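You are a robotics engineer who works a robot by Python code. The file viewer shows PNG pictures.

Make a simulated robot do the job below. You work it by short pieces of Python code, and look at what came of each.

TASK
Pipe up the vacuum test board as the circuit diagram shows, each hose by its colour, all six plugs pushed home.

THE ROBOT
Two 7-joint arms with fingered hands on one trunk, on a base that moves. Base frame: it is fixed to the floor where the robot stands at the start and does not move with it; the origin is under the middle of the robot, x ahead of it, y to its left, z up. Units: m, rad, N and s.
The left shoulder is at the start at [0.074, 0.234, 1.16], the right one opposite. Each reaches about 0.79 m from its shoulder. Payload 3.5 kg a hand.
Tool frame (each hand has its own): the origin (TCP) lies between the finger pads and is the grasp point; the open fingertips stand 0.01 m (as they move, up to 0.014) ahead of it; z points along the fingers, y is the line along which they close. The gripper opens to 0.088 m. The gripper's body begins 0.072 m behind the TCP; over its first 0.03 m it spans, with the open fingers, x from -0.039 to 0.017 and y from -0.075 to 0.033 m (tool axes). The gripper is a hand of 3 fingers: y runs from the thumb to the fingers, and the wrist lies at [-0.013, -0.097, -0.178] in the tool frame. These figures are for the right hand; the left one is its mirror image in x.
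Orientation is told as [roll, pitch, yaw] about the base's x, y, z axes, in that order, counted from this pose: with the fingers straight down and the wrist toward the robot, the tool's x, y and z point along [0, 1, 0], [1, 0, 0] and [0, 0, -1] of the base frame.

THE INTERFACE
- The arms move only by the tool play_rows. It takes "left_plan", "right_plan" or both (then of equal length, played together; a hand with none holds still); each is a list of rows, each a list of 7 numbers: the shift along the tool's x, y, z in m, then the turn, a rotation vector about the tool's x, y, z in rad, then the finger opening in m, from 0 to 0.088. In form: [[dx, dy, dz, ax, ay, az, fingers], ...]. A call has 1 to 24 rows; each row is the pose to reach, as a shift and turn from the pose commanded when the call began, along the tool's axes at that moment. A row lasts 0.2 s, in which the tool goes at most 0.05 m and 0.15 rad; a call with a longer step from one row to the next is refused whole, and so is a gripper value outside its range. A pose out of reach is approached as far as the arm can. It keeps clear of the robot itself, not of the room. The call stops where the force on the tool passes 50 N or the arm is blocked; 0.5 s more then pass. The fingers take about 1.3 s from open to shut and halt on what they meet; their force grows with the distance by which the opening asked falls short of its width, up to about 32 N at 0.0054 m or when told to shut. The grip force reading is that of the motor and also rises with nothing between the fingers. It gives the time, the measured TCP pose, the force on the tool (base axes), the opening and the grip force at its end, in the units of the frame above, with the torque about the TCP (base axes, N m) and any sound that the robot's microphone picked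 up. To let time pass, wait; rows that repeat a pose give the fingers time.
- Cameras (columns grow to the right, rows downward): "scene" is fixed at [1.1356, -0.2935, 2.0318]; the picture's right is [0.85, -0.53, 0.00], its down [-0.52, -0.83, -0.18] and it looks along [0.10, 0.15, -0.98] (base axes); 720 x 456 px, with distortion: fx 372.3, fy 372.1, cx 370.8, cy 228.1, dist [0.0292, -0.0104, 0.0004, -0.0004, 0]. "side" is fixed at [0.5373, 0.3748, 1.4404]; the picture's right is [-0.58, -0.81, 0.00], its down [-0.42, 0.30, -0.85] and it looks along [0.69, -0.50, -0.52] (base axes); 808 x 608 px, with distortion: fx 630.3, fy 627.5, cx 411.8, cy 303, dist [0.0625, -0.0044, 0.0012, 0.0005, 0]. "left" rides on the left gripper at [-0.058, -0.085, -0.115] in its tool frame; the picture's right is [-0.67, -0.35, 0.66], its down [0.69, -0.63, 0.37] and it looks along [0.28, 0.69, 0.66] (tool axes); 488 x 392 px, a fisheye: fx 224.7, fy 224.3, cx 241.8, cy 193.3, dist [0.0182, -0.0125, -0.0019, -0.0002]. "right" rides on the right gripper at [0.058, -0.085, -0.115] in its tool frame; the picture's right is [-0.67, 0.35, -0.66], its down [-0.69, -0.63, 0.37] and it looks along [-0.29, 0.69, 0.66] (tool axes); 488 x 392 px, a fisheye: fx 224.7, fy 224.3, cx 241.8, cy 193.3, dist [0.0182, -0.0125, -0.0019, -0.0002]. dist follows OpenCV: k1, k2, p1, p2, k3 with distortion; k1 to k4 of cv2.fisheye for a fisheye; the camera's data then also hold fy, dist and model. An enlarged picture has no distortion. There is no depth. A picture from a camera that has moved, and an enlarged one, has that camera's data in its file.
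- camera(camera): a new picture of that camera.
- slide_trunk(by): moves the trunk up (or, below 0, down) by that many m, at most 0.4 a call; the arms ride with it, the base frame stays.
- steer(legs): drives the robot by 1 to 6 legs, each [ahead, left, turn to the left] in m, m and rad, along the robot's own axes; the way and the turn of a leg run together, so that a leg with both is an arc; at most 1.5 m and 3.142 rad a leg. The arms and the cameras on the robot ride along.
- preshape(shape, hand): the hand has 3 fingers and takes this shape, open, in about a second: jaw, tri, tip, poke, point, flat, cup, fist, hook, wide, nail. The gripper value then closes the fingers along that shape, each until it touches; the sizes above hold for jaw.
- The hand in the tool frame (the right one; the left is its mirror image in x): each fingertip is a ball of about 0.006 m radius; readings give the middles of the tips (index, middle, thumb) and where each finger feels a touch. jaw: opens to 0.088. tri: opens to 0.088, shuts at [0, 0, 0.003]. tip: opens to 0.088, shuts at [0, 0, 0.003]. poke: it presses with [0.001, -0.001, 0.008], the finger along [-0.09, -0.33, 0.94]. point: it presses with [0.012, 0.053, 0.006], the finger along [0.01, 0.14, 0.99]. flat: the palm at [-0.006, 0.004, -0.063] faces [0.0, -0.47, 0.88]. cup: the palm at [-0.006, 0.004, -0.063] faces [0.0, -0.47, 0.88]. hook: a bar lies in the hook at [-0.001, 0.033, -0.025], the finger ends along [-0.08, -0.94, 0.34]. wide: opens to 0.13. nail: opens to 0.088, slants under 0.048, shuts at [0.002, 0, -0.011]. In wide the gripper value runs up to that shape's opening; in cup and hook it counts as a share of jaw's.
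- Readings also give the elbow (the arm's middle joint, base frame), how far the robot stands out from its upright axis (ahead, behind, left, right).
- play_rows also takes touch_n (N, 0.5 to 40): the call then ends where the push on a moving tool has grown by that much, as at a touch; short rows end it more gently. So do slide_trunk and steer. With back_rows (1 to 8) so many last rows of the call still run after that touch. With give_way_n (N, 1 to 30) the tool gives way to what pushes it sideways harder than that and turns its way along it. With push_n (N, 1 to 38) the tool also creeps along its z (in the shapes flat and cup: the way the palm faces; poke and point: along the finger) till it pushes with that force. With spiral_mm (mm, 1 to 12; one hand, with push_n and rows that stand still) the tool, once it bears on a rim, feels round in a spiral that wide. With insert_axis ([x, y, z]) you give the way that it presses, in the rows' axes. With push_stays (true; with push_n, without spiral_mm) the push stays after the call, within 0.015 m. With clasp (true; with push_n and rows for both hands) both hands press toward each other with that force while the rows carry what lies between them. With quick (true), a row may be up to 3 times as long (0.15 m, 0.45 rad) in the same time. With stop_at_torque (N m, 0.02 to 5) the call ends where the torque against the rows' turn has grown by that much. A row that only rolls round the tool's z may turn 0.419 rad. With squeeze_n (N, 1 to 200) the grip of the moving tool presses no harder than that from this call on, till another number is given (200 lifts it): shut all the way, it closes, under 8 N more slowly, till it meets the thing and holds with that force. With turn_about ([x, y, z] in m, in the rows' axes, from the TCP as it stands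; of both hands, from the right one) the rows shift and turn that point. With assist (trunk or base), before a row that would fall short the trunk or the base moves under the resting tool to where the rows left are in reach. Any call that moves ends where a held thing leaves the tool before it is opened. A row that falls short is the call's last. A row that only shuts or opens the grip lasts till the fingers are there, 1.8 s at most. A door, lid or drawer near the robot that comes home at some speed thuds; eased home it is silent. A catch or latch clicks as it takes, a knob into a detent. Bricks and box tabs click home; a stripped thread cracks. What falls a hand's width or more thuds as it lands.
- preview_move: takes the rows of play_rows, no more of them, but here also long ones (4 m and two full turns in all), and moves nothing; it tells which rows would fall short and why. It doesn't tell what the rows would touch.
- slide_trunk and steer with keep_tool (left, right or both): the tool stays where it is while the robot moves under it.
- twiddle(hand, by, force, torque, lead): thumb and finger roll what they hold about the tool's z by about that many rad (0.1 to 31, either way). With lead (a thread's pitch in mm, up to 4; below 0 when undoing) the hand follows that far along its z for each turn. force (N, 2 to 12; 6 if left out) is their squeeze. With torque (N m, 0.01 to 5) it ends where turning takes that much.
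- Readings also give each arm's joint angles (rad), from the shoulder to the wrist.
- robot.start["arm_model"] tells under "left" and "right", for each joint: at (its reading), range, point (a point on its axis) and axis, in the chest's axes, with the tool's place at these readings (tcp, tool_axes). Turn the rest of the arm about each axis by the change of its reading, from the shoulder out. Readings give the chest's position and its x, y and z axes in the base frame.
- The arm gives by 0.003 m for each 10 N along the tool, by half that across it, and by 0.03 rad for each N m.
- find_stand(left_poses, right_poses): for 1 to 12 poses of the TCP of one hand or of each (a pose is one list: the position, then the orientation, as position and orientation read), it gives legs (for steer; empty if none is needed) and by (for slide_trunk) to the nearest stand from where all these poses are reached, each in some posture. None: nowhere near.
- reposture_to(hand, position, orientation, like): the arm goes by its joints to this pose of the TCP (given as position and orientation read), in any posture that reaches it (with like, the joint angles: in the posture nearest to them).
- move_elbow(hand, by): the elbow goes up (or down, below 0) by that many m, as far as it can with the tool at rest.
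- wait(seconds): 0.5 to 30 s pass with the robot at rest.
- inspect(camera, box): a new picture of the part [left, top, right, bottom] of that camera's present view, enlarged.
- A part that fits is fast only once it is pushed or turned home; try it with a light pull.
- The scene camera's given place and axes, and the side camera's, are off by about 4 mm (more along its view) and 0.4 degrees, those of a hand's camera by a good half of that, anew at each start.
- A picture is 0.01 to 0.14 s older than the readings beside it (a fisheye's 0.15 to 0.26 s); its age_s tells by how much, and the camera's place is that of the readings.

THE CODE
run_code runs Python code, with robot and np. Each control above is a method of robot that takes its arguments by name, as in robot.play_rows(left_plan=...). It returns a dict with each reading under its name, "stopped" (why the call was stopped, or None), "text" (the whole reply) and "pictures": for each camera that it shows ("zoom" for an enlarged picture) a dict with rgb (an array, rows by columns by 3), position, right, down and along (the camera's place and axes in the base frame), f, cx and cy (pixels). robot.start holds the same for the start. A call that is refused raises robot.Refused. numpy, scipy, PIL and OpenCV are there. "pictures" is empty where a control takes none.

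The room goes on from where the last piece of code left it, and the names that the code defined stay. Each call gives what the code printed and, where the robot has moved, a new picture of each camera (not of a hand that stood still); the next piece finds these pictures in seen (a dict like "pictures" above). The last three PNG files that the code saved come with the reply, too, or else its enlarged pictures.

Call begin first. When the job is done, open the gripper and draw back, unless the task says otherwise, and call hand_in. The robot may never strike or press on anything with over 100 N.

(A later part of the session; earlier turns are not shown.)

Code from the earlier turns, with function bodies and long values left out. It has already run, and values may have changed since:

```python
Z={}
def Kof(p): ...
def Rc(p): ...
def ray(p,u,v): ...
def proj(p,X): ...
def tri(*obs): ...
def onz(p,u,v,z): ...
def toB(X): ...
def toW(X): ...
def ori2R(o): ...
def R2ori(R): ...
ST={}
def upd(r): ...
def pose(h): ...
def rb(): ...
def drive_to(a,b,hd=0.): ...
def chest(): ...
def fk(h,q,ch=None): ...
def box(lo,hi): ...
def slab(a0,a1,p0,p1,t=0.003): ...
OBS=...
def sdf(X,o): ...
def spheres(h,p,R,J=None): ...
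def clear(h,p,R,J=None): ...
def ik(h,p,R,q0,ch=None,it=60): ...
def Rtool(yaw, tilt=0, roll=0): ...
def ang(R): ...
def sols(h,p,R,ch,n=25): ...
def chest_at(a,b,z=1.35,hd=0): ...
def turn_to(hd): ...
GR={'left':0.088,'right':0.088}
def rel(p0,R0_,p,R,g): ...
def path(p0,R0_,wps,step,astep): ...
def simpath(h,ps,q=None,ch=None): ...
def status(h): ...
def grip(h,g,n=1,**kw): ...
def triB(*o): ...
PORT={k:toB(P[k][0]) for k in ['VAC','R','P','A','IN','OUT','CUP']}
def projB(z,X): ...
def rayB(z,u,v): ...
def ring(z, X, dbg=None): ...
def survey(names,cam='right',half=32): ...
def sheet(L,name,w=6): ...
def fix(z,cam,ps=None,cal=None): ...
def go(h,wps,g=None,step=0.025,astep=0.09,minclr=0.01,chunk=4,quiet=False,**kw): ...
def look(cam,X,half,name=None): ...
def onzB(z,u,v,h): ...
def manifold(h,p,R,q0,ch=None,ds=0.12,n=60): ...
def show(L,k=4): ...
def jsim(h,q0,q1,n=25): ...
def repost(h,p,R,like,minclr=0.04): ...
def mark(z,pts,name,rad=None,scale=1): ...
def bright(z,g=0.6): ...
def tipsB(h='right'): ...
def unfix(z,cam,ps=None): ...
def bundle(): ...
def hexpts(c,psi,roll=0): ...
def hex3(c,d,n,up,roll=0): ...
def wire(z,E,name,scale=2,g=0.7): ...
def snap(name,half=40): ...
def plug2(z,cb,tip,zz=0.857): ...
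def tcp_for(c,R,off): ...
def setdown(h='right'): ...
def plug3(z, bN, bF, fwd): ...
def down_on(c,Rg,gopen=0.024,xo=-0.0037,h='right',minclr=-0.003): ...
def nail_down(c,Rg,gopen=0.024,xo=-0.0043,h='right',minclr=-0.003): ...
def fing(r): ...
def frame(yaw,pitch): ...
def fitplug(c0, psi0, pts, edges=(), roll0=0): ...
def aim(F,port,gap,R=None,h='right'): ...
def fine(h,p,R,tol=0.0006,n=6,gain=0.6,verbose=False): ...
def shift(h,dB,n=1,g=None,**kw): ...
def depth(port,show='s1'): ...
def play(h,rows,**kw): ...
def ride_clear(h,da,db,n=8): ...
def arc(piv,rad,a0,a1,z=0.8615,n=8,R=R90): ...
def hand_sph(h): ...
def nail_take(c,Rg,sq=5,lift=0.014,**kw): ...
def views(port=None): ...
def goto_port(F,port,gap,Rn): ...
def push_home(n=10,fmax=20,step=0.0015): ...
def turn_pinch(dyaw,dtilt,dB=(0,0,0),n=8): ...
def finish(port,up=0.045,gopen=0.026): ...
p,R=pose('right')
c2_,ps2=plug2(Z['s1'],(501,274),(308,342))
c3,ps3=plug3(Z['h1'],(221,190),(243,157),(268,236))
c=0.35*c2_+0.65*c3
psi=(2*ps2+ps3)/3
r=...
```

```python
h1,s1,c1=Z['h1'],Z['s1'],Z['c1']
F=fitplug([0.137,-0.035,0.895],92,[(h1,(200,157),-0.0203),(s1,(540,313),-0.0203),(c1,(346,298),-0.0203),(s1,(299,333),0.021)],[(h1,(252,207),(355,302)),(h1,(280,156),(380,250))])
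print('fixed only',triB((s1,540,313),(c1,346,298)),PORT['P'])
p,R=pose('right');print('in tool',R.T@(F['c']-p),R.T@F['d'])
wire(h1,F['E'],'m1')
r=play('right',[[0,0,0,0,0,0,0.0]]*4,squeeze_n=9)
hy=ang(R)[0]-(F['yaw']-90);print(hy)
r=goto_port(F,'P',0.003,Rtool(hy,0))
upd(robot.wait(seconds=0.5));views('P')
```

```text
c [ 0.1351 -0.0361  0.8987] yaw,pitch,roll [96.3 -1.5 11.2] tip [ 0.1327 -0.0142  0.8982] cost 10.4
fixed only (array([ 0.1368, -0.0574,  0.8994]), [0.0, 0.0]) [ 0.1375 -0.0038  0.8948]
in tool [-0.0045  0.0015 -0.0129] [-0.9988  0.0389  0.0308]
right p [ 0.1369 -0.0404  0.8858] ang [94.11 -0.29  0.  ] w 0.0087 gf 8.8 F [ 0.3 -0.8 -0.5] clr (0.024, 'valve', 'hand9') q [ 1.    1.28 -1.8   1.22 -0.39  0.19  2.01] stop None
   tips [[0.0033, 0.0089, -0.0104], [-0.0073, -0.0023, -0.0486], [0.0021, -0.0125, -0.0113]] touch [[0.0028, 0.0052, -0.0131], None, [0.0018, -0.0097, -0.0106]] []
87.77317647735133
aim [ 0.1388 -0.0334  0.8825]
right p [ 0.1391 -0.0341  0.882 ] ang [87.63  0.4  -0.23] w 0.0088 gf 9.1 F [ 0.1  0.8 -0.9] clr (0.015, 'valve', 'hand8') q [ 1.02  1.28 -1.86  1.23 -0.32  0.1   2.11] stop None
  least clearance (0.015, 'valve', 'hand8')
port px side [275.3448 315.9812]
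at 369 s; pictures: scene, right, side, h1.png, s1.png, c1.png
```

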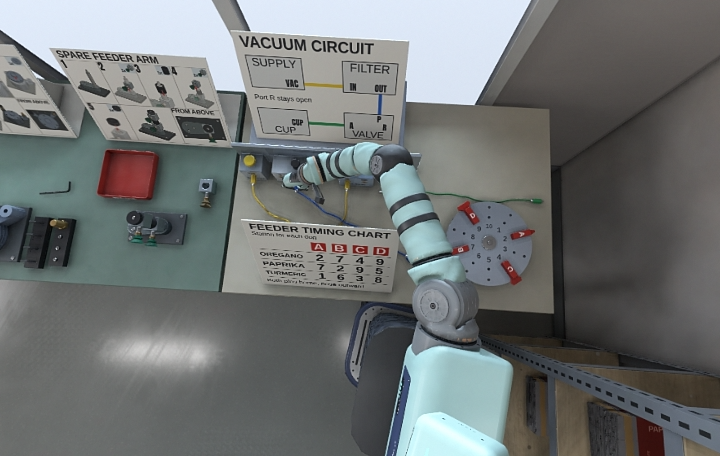

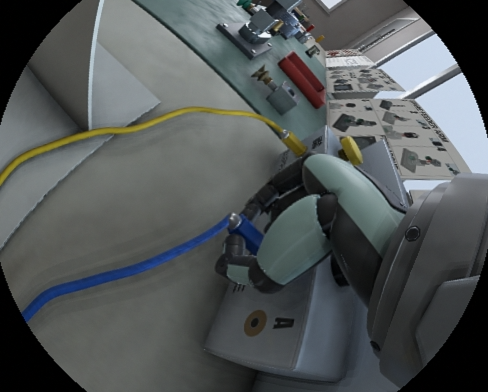

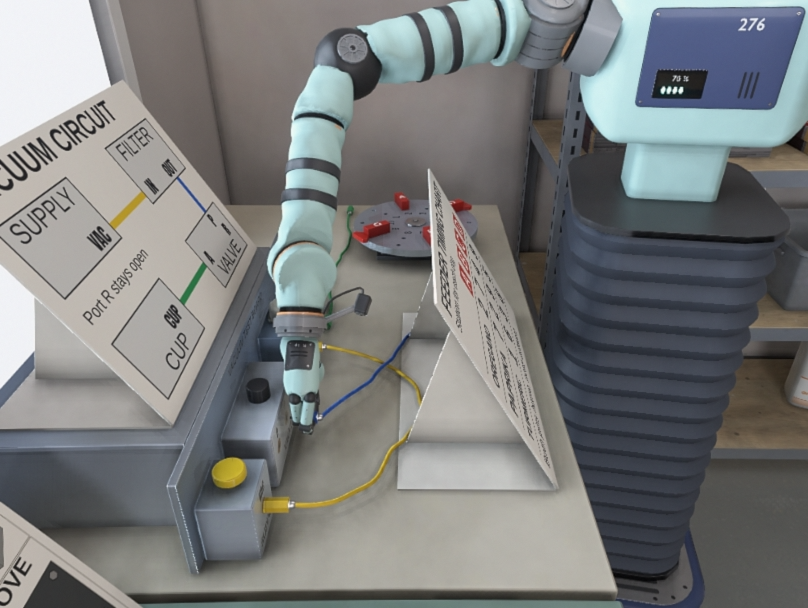

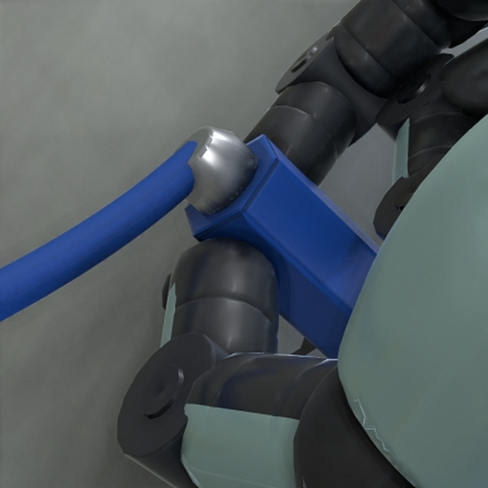

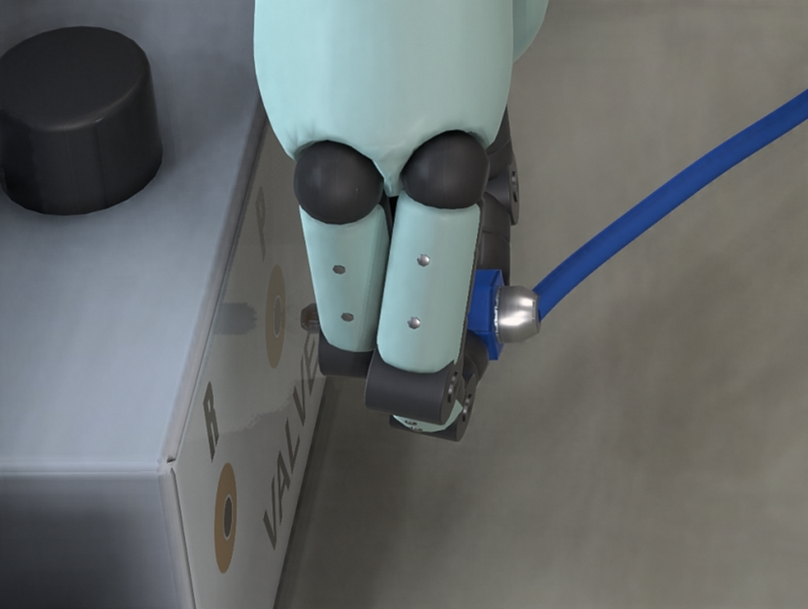

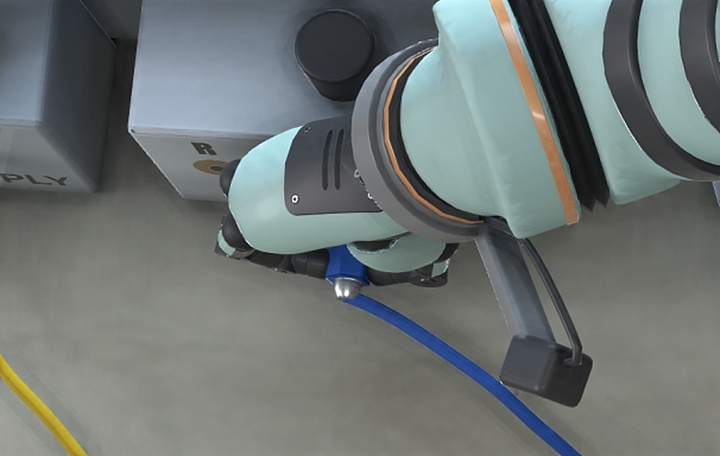

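```python
h1,s1,c1=Z['h1'],Z['s1'],Z['c1']
F=fitplug([0.137,-0.03,0.895],90,[(h1,(197,156),-0.0203),(s1,(540,314),-0.0203),(c1,(346,299),-0.0203),(s1,(301,319),0.021)],[(h1,(245,209),(352,310)),(h1,(277,158),(376,254))])
print('fixed only',triB((s1,540,314),(c1,346,299)),PORT['P'])
e=PORT['P']-F['tip'];print(e)
if np.hypot(e[0],e[2])>0.0007: r=shift('right',[e[0],0,e[2]],2)
r=shift('right',[0,0.012,0],12,touch_n=4)
upd(robot.wait(seconds=0.5));views();depth('P')
```

```text
c [ 0.1386 -0.0293  0.8937] yaw,pitch,roll [89.6 -2.1 14.2] tip [ 0.1388 -0.0073  0.8929] cost 4.6
fixed only (array([ 0.1382, -0.0502,  0.8947]), [0.0004, 0.0004]) [ 0.1375 -0.0038  0.8948]
[-0.0013  0.0035  0.0019]
right p [ 0.138  -0.0345  0.8831] ang [87.75  0.34 -0.17] w 0.0088 gf 8.7 F [-0.2 -0.6  0.2] clr (0.015, 'valve', 'hand8') q [ 1.03  1.28 -1.87  1.24 -0.32  0.1   2.12] stop None
   tips [[0.0033, 0.0089, -0.0104], [-0.0073, -0.0023, -0.0486], [0.0021, -0.0125, -0.0113]] touch [[0.003, 0.0055, -0.0122], None, [0.0016, -0.0091, -0.0105]] []
right p [ 0.1358 -0.0258  0.8818] ang [87.75  0.34 -0.17] w 0.0088 gf 9.5 F [-0.  -3.1 -0.2] clr (0.006, 'valve', 'hand8') q [ 1.01  1.27 -1.83  1.19 -0.33  0.14  2.09] stop stopped in row 12 (right hand): the force on the tool changed by as much as was asked; the commanded pose now lies on the row's line, as far along as the tool got
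   tips [[0.0033, 0.0089, -0.0104], [-0.0073, -0.0023, -0.0486], [0.0024, -0.013, -0.0112]] touch [[0.0032, 0.0058, -0.0111], None, [0.0033, -0.0094, -0.0095]] ["stopped in row 12 (right hand): the force on the tool changed by as much as was asked; the commanded pose now lies on the row's line, as far along as the tool got"]
port px [287.4528 309.7035] home cone-back px [508.7258 309.6045] hex back [462.6329 309.6251]
at 373 s; pictures: scene, right, side, h1.png, c1.png, s1.png
```

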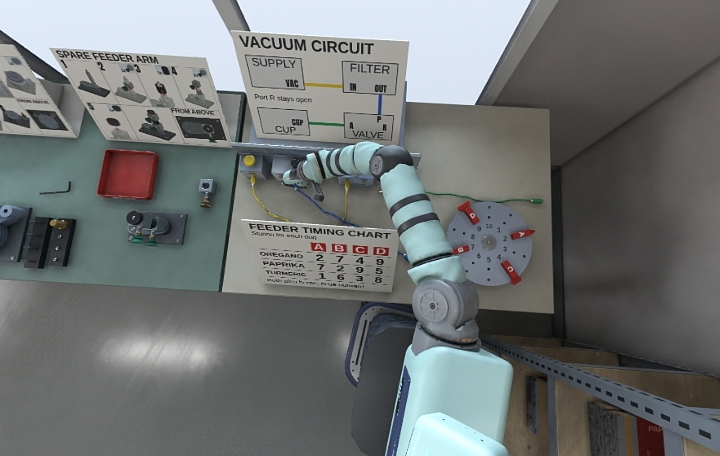

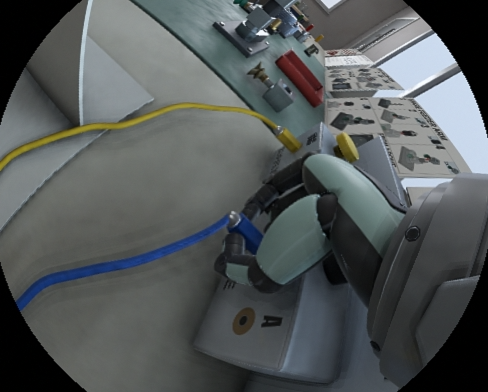

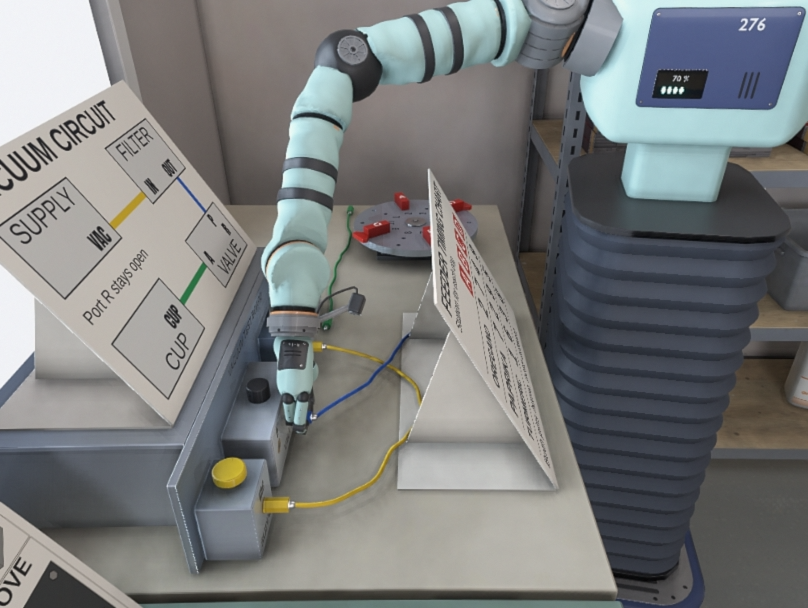

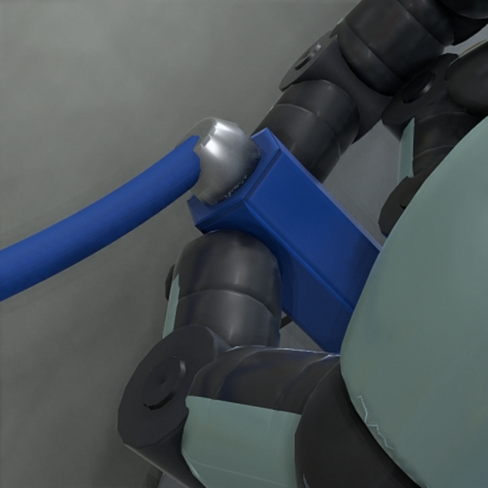

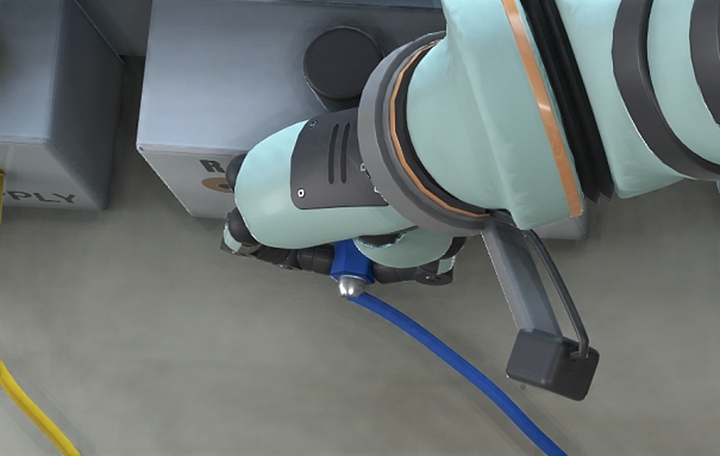

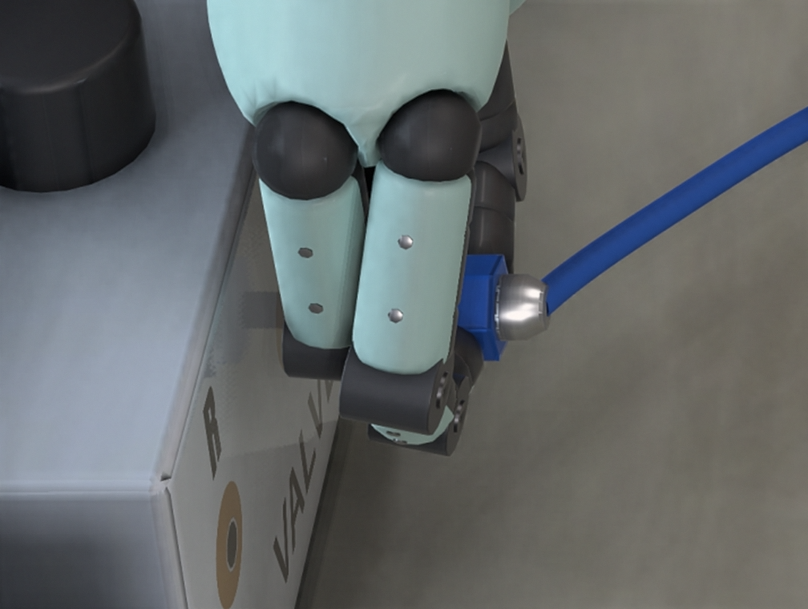

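```python
import inspect as _ins
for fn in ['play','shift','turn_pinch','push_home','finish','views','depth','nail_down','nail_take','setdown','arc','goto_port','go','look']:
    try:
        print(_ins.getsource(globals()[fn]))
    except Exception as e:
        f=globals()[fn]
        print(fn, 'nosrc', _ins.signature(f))
print(GR)
status()
```

```text
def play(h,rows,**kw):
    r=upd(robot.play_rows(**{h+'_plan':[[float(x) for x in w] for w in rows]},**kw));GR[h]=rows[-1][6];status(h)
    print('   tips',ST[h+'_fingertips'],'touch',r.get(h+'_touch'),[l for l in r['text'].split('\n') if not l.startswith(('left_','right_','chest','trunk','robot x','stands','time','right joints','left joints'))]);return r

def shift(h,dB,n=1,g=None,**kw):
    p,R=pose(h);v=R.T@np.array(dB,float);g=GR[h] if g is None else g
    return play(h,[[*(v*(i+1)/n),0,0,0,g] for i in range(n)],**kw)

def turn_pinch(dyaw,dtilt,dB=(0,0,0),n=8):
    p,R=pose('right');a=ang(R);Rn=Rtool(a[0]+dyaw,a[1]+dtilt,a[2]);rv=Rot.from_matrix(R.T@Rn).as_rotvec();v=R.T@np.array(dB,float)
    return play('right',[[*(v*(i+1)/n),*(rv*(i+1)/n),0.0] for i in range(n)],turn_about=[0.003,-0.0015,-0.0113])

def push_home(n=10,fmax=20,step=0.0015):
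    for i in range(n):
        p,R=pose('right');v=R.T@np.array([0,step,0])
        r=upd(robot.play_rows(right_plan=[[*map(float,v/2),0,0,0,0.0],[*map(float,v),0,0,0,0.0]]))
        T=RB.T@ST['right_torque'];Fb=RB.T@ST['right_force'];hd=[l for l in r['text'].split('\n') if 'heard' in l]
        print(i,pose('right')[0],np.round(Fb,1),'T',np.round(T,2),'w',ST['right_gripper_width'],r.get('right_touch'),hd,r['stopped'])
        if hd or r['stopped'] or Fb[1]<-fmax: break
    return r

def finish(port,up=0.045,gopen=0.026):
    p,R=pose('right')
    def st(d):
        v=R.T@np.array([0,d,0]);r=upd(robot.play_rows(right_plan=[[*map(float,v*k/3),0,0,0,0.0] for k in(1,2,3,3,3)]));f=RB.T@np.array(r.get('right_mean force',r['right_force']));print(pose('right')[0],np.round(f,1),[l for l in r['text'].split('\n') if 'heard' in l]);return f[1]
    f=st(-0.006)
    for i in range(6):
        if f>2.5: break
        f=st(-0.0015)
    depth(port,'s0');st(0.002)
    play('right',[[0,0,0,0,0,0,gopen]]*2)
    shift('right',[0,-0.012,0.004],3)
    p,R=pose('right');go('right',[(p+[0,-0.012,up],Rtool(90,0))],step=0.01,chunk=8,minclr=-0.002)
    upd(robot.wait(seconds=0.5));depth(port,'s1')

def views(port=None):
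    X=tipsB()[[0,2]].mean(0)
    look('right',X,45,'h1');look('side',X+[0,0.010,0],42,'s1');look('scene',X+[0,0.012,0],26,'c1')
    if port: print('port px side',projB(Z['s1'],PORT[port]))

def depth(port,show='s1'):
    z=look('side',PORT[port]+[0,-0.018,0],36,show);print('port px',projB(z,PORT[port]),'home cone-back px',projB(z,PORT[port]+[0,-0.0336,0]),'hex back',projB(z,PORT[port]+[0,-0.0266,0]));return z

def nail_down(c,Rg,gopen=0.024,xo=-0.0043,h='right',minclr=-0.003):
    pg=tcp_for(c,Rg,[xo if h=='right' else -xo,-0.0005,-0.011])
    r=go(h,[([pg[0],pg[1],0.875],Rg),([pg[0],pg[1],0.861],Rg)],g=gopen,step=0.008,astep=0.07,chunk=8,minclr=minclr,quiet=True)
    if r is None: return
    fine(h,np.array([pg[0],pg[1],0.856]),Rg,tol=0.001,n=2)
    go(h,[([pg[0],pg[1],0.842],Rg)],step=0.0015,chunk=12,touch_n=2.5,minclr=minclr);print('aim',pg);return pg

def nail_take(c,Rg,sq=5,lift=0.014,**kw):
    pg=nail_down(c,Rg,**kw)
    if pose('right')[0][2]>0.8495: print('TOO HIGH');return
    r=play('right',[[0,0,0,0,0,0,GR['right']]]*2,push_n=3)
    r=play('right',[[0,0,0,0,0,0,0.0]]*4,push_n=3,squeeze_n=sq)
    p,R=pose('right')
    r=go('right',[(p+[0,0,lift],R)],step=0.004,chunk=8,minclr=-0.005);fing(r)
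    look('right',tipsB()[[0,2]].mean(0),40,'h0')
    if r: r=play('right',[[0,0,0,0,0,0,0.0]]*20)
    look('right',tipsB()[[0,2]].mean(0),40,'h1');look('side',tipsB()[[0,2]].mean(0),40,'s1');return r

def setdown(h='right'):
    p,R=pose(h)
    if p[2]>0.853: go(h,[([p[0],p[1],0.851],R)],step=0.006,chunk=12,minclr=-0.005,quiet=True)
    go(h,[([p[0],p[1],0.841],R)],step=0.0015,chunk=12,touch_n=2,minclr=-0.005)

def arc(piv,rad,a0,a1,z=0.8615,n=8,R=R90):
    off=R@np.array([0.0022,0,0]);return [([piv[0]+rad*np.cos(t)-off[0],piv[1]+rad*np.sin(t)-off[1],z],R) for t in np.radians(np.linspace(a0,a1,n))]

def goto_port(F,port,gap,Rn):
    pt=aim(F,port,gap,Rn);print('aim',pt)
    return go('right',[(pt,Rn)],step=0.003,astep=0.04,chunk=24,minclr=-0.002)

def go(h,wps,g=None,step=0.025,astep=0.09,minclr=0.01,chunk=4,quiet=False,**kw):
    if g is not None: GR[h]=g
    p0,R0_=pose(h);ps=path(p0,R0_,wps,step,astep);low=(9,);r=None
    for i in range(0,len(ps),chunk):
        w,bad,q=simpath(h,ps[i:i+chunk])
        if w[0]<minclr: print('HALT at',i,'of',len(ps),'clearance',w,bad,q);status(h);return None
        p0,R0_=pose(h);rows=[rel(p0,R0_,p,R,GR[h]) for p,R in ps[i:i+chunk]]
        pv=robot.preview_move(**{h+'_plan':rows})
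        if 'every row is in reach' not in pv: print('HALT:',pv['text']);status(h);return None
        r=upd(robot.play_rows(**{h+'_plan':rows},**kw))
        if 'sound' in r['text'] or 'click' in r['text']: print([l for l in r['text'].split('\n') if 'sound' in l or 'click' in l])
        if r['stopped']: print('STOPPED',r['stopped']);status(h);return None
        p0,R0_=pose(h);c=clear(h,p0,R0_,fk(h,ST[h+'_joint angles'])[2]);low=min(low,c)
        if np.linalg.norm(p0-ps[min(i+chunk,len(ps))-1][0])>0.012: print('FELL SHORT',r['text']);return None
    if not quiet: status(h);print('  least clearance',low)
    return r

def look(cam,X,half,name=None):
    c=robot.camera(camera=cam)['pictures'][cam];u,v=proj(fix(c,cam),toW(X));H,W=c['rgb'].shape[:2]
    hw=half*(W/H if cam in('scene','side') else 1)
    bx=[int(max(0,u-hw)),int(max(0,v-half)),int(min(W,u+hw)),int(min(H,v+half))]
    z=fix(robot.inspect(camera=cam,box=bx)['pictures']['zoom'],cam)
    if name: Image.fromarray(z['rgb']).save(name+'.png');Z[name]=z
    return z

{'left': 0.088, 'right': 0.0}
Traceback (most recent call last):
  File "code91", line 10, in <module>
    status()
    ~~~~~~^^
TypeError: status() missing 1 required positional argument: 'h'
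at 373 s; pictures: none, as the robot has not moved
```

```python
r=play('right',[[0,0,0,0,0,0,0.0]]*3,squeeze_n=18)
r=turn_pinch(5,-5)
upd(robot.wait(seconds=0.5)); status('right')
views('P')
```

```text
right p [ 0.1376 -0.0256  0.8836] ang [87.63  0.34 -0.29] w 0.0087 gf 18.0 F [-0.3 -1.5 -1. ] clr (0.006, 'valve', 'hand8') q [ 1.01  1.28 -1.83  1.2  -0.33  0.14  2.09] stop None
   tips [[0.005, 0.0095, -0.0112], [-0.0073, -0.0023, -0.0486], [0.0026, -0.0118, -0.0116]] touch [[0.0049, 0.0062, -0.0113], None, [0.003, -0.0078, -0.0104]] []
right p [ 0.1365 -0.0268  0.8836] ang [92.62 -4.87 -0.29] w 0.0079 gf 17.9 F [ 1.2 -2.3 -0.7] clr (0.014, 'valve', 'hand8') q [ 1.03  1.28 -1.87  1.23 -0.37  0.09  2.05] stop None
   tips [[0.0028, 0.0083, -0.0112], [-0.0073, -0.0023, -0.0486], [0.0047, -0.0116, -0.0122]] touch [[0.0025, 0.0058, -0.0112], None, [0.0028, -0.0093, -0.0112]] []
right p [ 0.1366 -0.0268  0.8835] ang [92.62 -4.87 -0.29] w 0.0079 gf 17.5 F [ 1.  -3.  -0.3] clr (0.014, 'valve', 'hand8') q [ 1.03  1.28 -1.87  1.23 -0.37  0.09  2.05] stop None
port px side [307.4536 316.2804]
at 377 s; pictures: scene, right, side, h1.png, s1.png, c1.png
```

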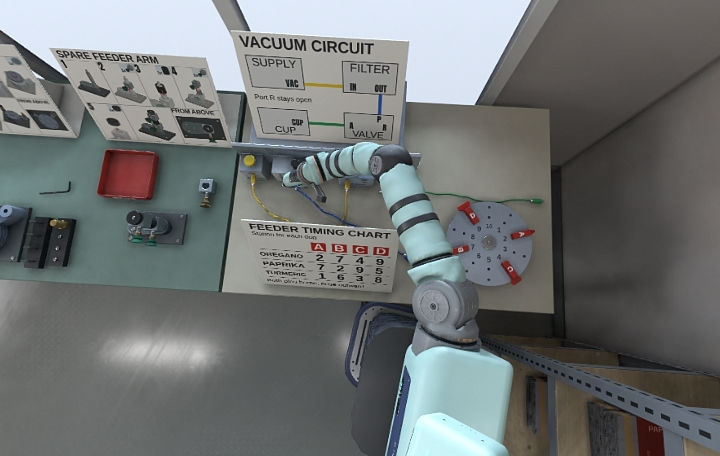

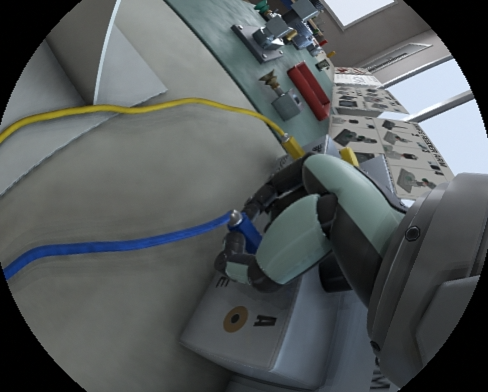

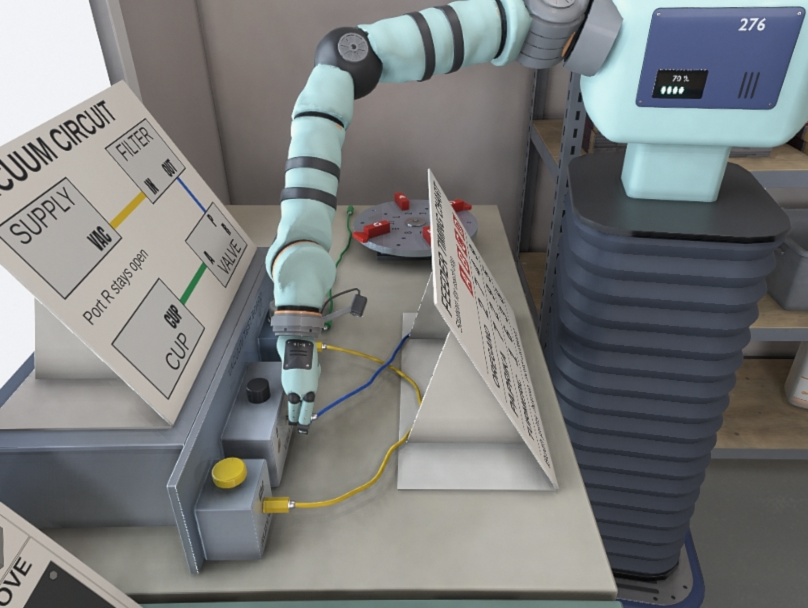

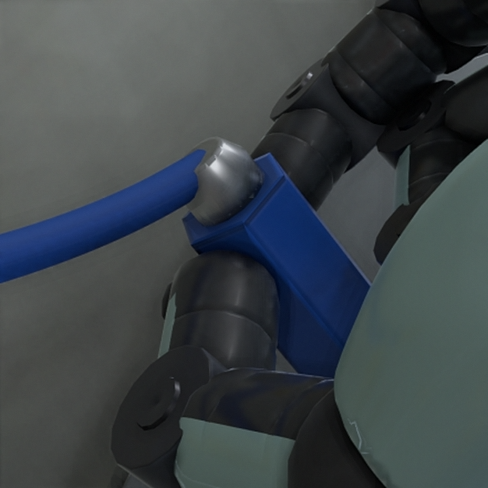

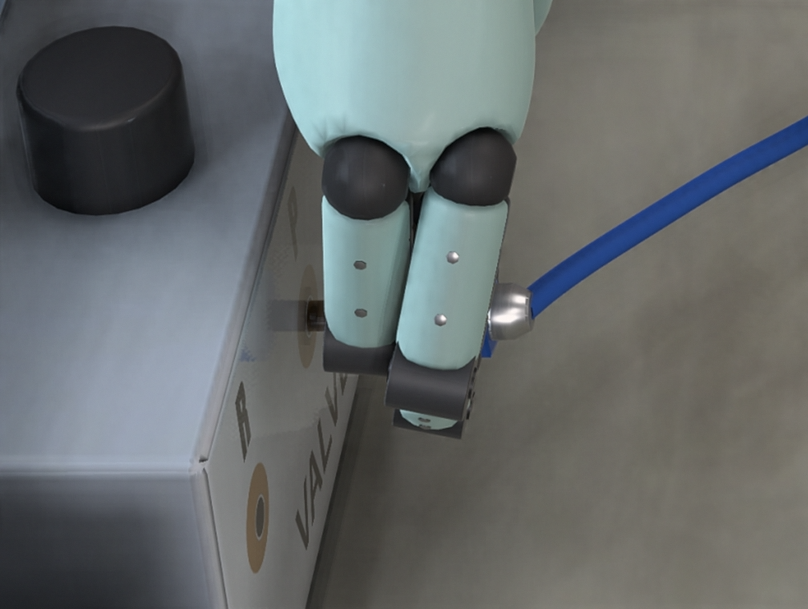

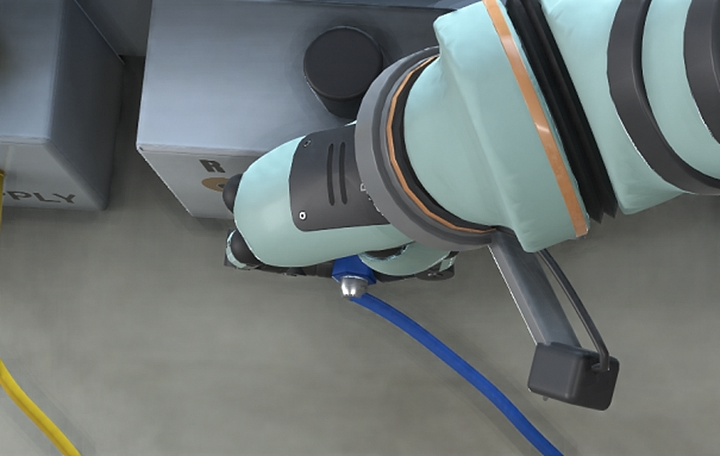

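```python
r=push_home(n=8)
views('P'); depth('P','s0')
```

```text
0 [ 0.1365 -0.0264  0.8835] [ 1.5 -3.8 -0.3] T [0.06 0.   0.01] w 0.008 [[0.003, 0.0061, -0.0106], None, [0.0041, -0.0087, -0.0111]] [] None
1 [ 0.1371 -0.0241  0.8839] [ 1.1 -5.  -1.9] T [ 0.01  0.02 -0.03] w 0.008 [[0.0031, 0.0064, -0.0108], None, [0.0046, -0.009, -0.0109]] [] None
2 [ 0.1371 -0.0236  0.8839] [ 1.  -6.4 -1.1] T [ 0.02 -0.02 -0.05] w 0.008 [[0.0032, 0.0053, -0.0114], None, [0.0038, -0.0094, -0.0111]] [] None
3 [ 0.1366 -0.0237  0.8851] [ 1.  -8.1 -1. ] T [0.08 0.01 0.  ] w 0.0079 [[0.0025, 0.0057, -0.0106], None, [0.0039, -0.0076, -0.011]] [] None
4 [ 0.1373 -0.0219  0.8849] [ 1.2 -9.4 -1.1] T [ 0.14 -0.   -0.05] w 0.0073 [[0.0023, 0.0064, -0.0109], None, [0.0041, -0.0074, -0.0117]] [] None
5 [ 0.1367 -0.0218  0.8847] [  1.  -12.3  -1.1] T [ 0.1  -0.   -0.06] w 0.0073 [[0.003, 0.0058, -0.0102], None, [0.0039, -0.0086, -0.0107]] [] None
6 [ 0.1359 -0.0206  0.8842] [  2.  -12.7  -2.5] T [ 0.15  0.05 -0.04] w 0.0072 [[0.0036, 0.006, -0.0109], None, [0.0041, -0.0091, -0.0114]] [] None
7 [ 0.1376 -0.0169  0.8829] [  2.2 -10.1  -2.2] T [ 0.15  0.03 -0.06] w 0.0072 [[0.0037, 0.0052, -0.0114], None, [0.0041, -0.0085, -0.0114]] ['heard: snap'] None
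port px side [361.4266 308.981 ]
port px [287.4528 309.7035] home cone-back px [508.7258 309.6045] hex back [462.6329 309.6251]
at 381 s; pictures: scene, right, side, s1.png, c1.png, s0.png
```

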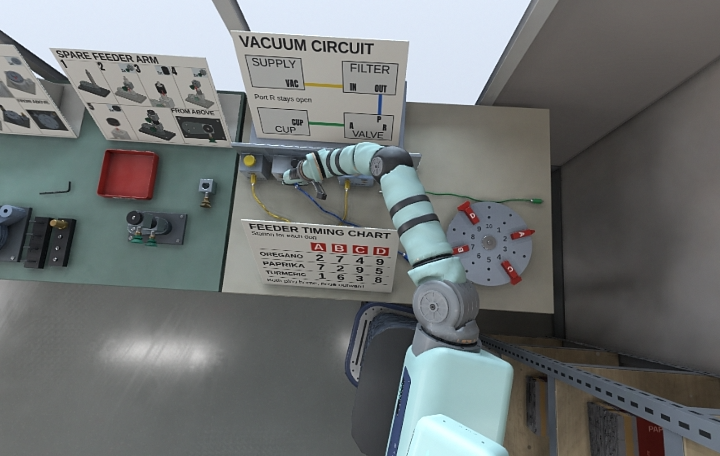

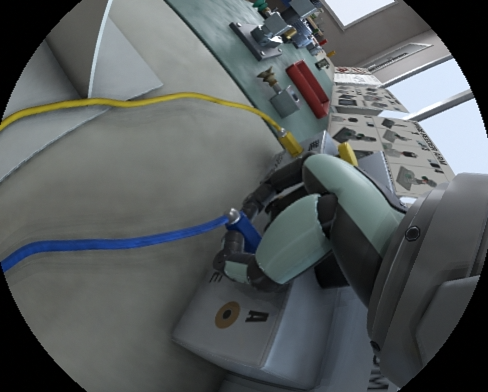

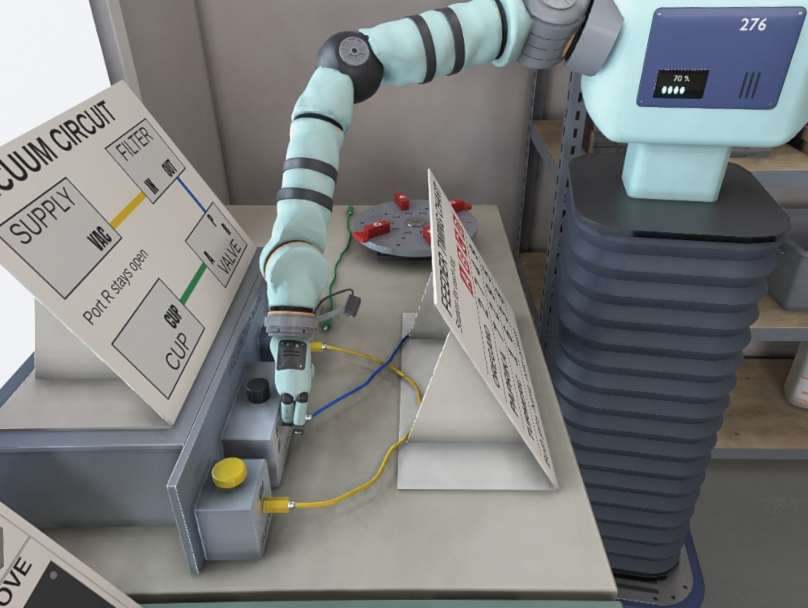

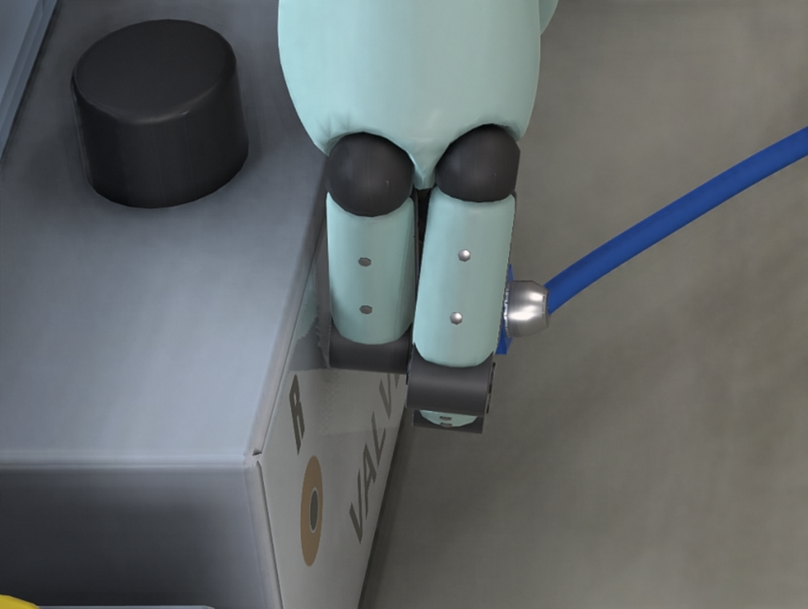

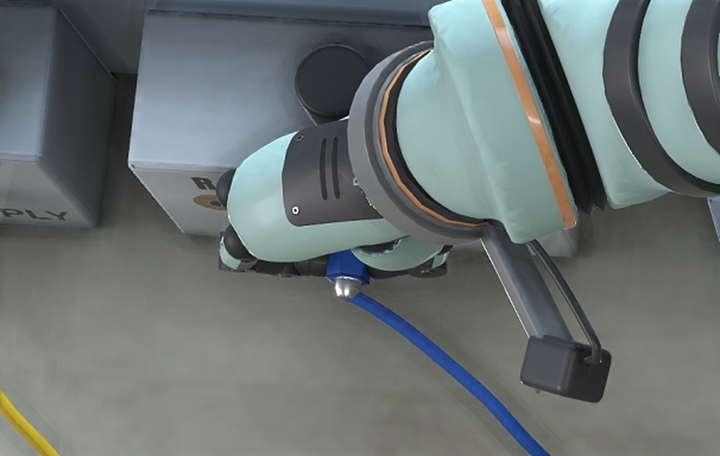

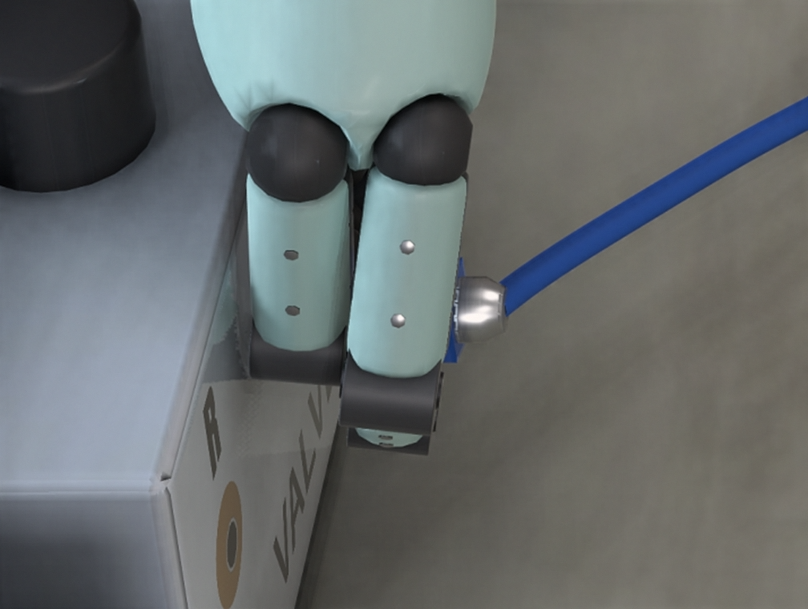

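```python
finish('P')
z=look('scene',[0.5,-0.18,0.857],60,'c1')
```

```text
[ 0.1374 -0.0193  0.8836] [ 3.1 -1.5 -1.5] []
[ 0.1375 -0.0198  0.8837] [ 2.3  1.1 -2.2] []
[ 0.137  -0.0202  0.8825] [ 2.2  4.4 -0.5] []
port px [287.4528 309.7035] home cone-back px [508.7258 309.6045] hex back [462.6329 309.6251]
[ 0.1368 -0.0197  0.883 ] [ 1.8  1.8 -1.8] []
right p [ 0.1366 -0.0201  0.8854] ang [92.73 -4.81 -0.29] w 0.0263 gf 0.2 F [-0.2  0.3 -0.1] clr (0.008, 'valve', 'hand8') q [ 1.02  1.28 -1.85  1.21 -0.37  0.11  2.03] stop None
   tips [[0.0015, 0.0191, -0.0112], [-0.0069, -0.0028, -0.0409], [0.0011, -0.0195, -0.0111]] touch None []
right p [ 0.1361 -0.033   0.8879] ang [92.73 -4.81 -0.29] w 0.0262 gf 0.1 F [ 0.3  0.4 -0.9] clr (0.021, 'valve', 'hand8') q [ 1.08  1.28 -1.92  1.27 -0.35  0.05  2.07] stop None
   tips [[0.0015, 0.0191, -0.0112], [-0.0066, -0.0029, -0.0401], [0.0011, -0.0195, -0.0111]] touch None []
right p [ 0.1378 -0.0452  0.9332] ang [89.87  0.06 -0.11] w 0.0262 gf 0.0 F [ 0.3 -0.2  0.3] clr (0.049, 'k2', 'hand8') q [ 1.28  1.36 -2.1   1.4  -0.29  0.08  2.14] stop None
  least clearance (0.049, 'k2', 'hand8')
port px [287.4528 309.7035] home cone-back px [508.7258 309.6045] hex back [462.6329 309.6251]
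at 390 s; pictures: scene, right, side, s0.png, s1.png, c1.png
```

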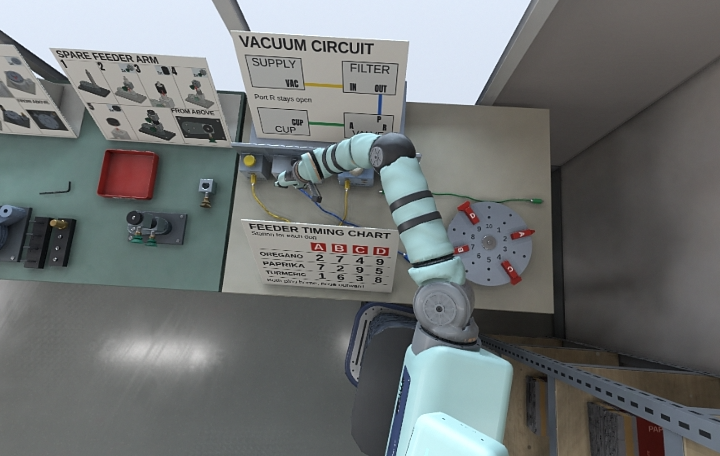

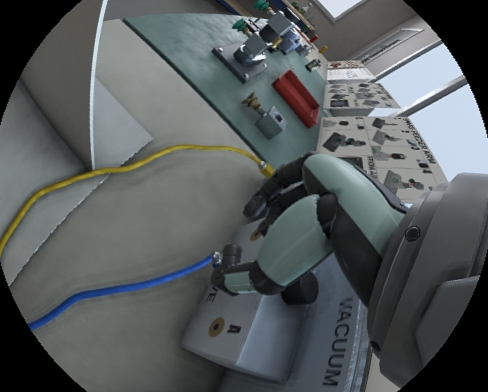

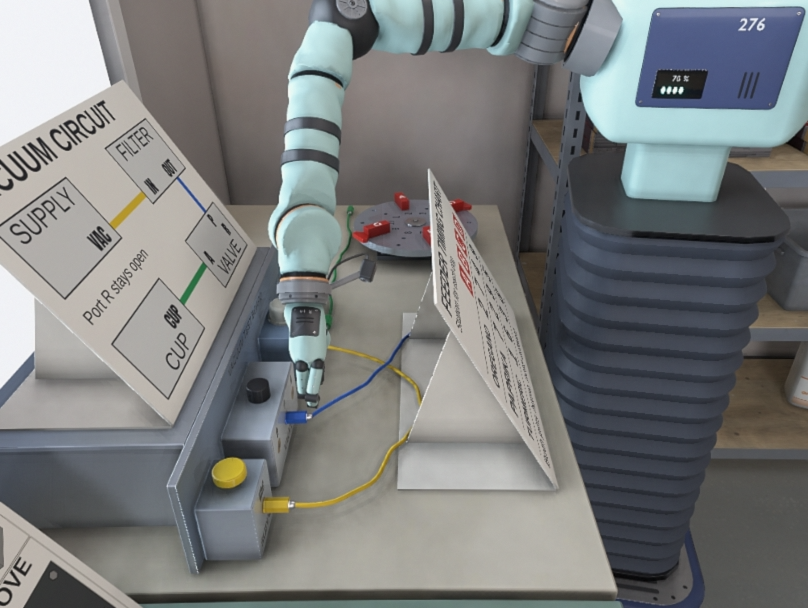

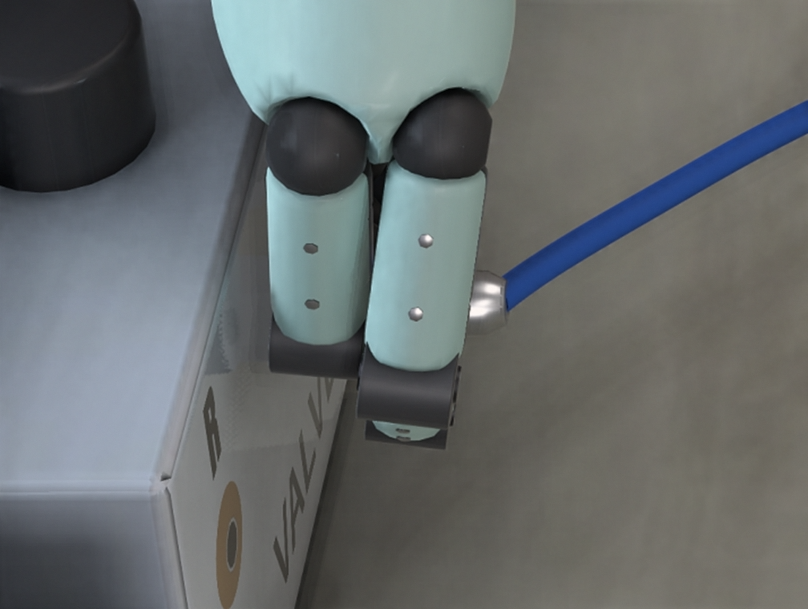

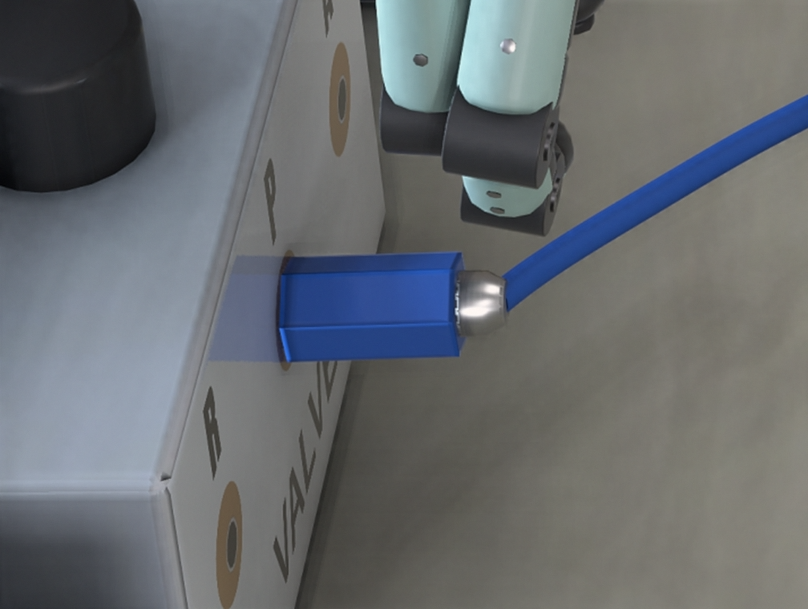

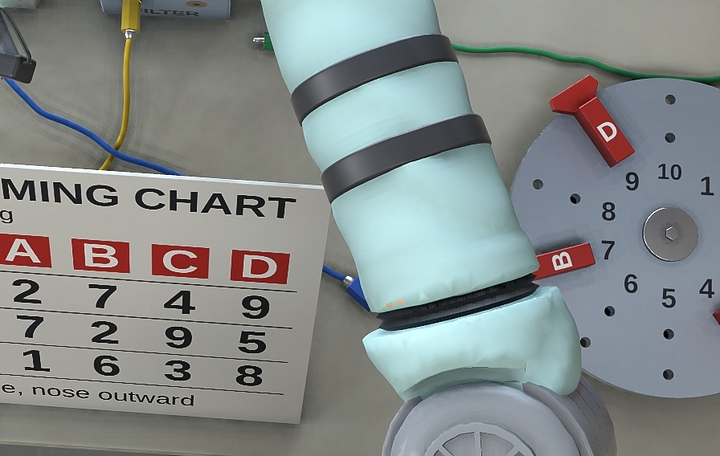

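```python
print(OBS)
r=go('right',[([0.2,-0.05,0.96],Rtool(90,0)),([0.50,-0.06,0.96],Rtool(90,0))],step=0.025,chunk=8)
upd(robot.wait(seconds=0.5))
look('right',[0.47,-0.2,0.857],90,'h1');look('scene',[0.47,-0.18,0.857],60,'c1')
```

```text
{'chart': (array([ 0.256, -0.263,  0.982]), array([[ 1.    ,  0.    ,  0.    ],
       [ 0.    ,  0.4933, -0.8698],
       [ 0.    ,  0.8698,  0.4933]]), array([0.203 , 0.1541, 0.003 ])), 'gus1': (array([ 0.255, -0.262,  0.887]), array([[1., 0., 0.],
       [0., 1., 0.],
       [0., 0., 1.]]), array([0.14 , 0.07 , 0.045])), 'gus2': (array([ 0.255, -0.197,  0.935]), array([[ 1.    ,  0.    ,  0.    ],
       [ 0.    , -0.4177, -0.9086],
       [ 0.    ,  0.9086, -0.4177]]), array([0.14  , 0.0958, 0.003 ])), 'sup': (array([-0.005 ,  0.028 ,  0.8835]), array([[1., 0., 0.],
       [0., 1., 0.],
       [0., 0., 1.]]), array([0.034 , 0.03  , 0.0415])), 'valve': (array([0.135 , 0.028 , 0.8835]), array([[1., 0., 0.],
       [0., 1., 0.],
       [0., 0., 1.]]), array([0.082 , 0.03  , 0.0415])), 'filt': (array([0.3225, 0.028 , 0.8835]), array([[1., 0., 0.],
       [0., 1., 0.],
       [0., 0., 1.]]), array([0.0595, 0.03  , 0.0415])), 'cup': (array([0.4585, 0.028 , 0.8835]), array([[1., 0., 0.],
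       [0., 1., 0.],
       [0., 0., 1.]]), array([0.0335, 0.03  , 0.0415])), 'k1': (array([-0.005,  0.029,  0.937]), array([[1., 0., 0.],
       [0., 1., 0.],
       [0., 0., 1.]]), array([0.018, 0.019, 0.015])), 'k2': (array([0.135, 0.028, 0.937]), array([[1., 0., 0.],
       [0., 1., 0.],
       [0., 0., 1.]]), array([0.015, 0.015, 0.015])), 'k3': (array([0.3225, 0.029 , 0.942 ]), array([[1., 0., 0.],
       [0., 1., 0.],
       [0., 0., 1.]]), array([0.0255, 0.025 , 0.02  ])), 'k4': (array([0.4575, 0.029 , 0.9395]), array([[1., 0., 0.],
       [0., 1., 0.],
       [0., 0., 1.]]), array([0.0175, 0.019 , 0.0175])), 'board': (array([0.233 , 0.063 , 0.9105]), array([[1., 0., 0.],
       [0., 1., 0.],
       [0., 0., 1.]]), array([0.288 , 0.007 , 0.0685])), 'back': (array([0.22  , 0.183 , 0.9105]), array([[1., 0., 0.],
       [0., 1., 0.],
       [0., 0., 1.]]), array([0.255 , 0.115 , 0.0685])), 'diag': (array([0.234 , 0.1645, 1.113 ]), array([[ 1.    ,  0.    ,  0.    ],
       [ 0.    ,  0.5014, -0.8652],
       [ 0.    ,  0.8652,  0.5014]]), array([0.214 , 0.1526, 0.003 ])), 'disc': (array([ 0.7475, -0.167 ,  0.8745]), array([[1., 0., 0.],
       [0., 1., 0.],
       [0., 0., 1.]]), array([0.1325, 0.125 , 0.0325])), 'spare': (array([-0.265, -0.19 ,  0.92 ]), array([[1., 0., 0.],
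       [0., 1., 0.],
       [0., 0., 1.]]), array([0.095, 0.07 , 0.08 ])), 'part': (array([-0.14 , -0.055,  0.865]), array([[1., 0., 0.],
       [0., 1., 0.],
       [0., 0., 1.]]), array([0.03 , 0.055, 0.025])), 'sign2': (array([-0.305,  0.165,  0.978]), array([[ 1.    ,  0.    ,  0.    ],
       [ 0.    ,  0.494 , -0.8695],
       [ 0.    ,  0.8695,  0.494 ]]), array([0.245 , 0.1518, 0.003 ])), 'shelf': (array([ 1.16 , -1.055,  1.   ]), array([[1., 0., 0.],
       [0., 1., 0.],
       [0., 0., 1.]]), array([0.24 , 0.545, 1.   ])), 'wall': (array([ 1.325, -0.5  ,  1.   ]), array([[1., 0., 0.],
       [0., 1., 0.],
       [0., 0., 1.]]), array([0.175, 1.5  , 1.   ]))}
right p [ 0.4988 -0.0584  0.963 ] ang [90.1   0.   -0.17] w 0.0262 gf 0.1 F [-0.2 -0.3  0.7] clr (0.07, 'k4', 'hand8') q [ 1.56  2.58 -2.55  2.03 -0.7   0.37  1.57] stop None
  least clearance (0.054, 'chart', 'hand6')
at 397 s; pictures: scene, right, side, h1.png, c1.png
```

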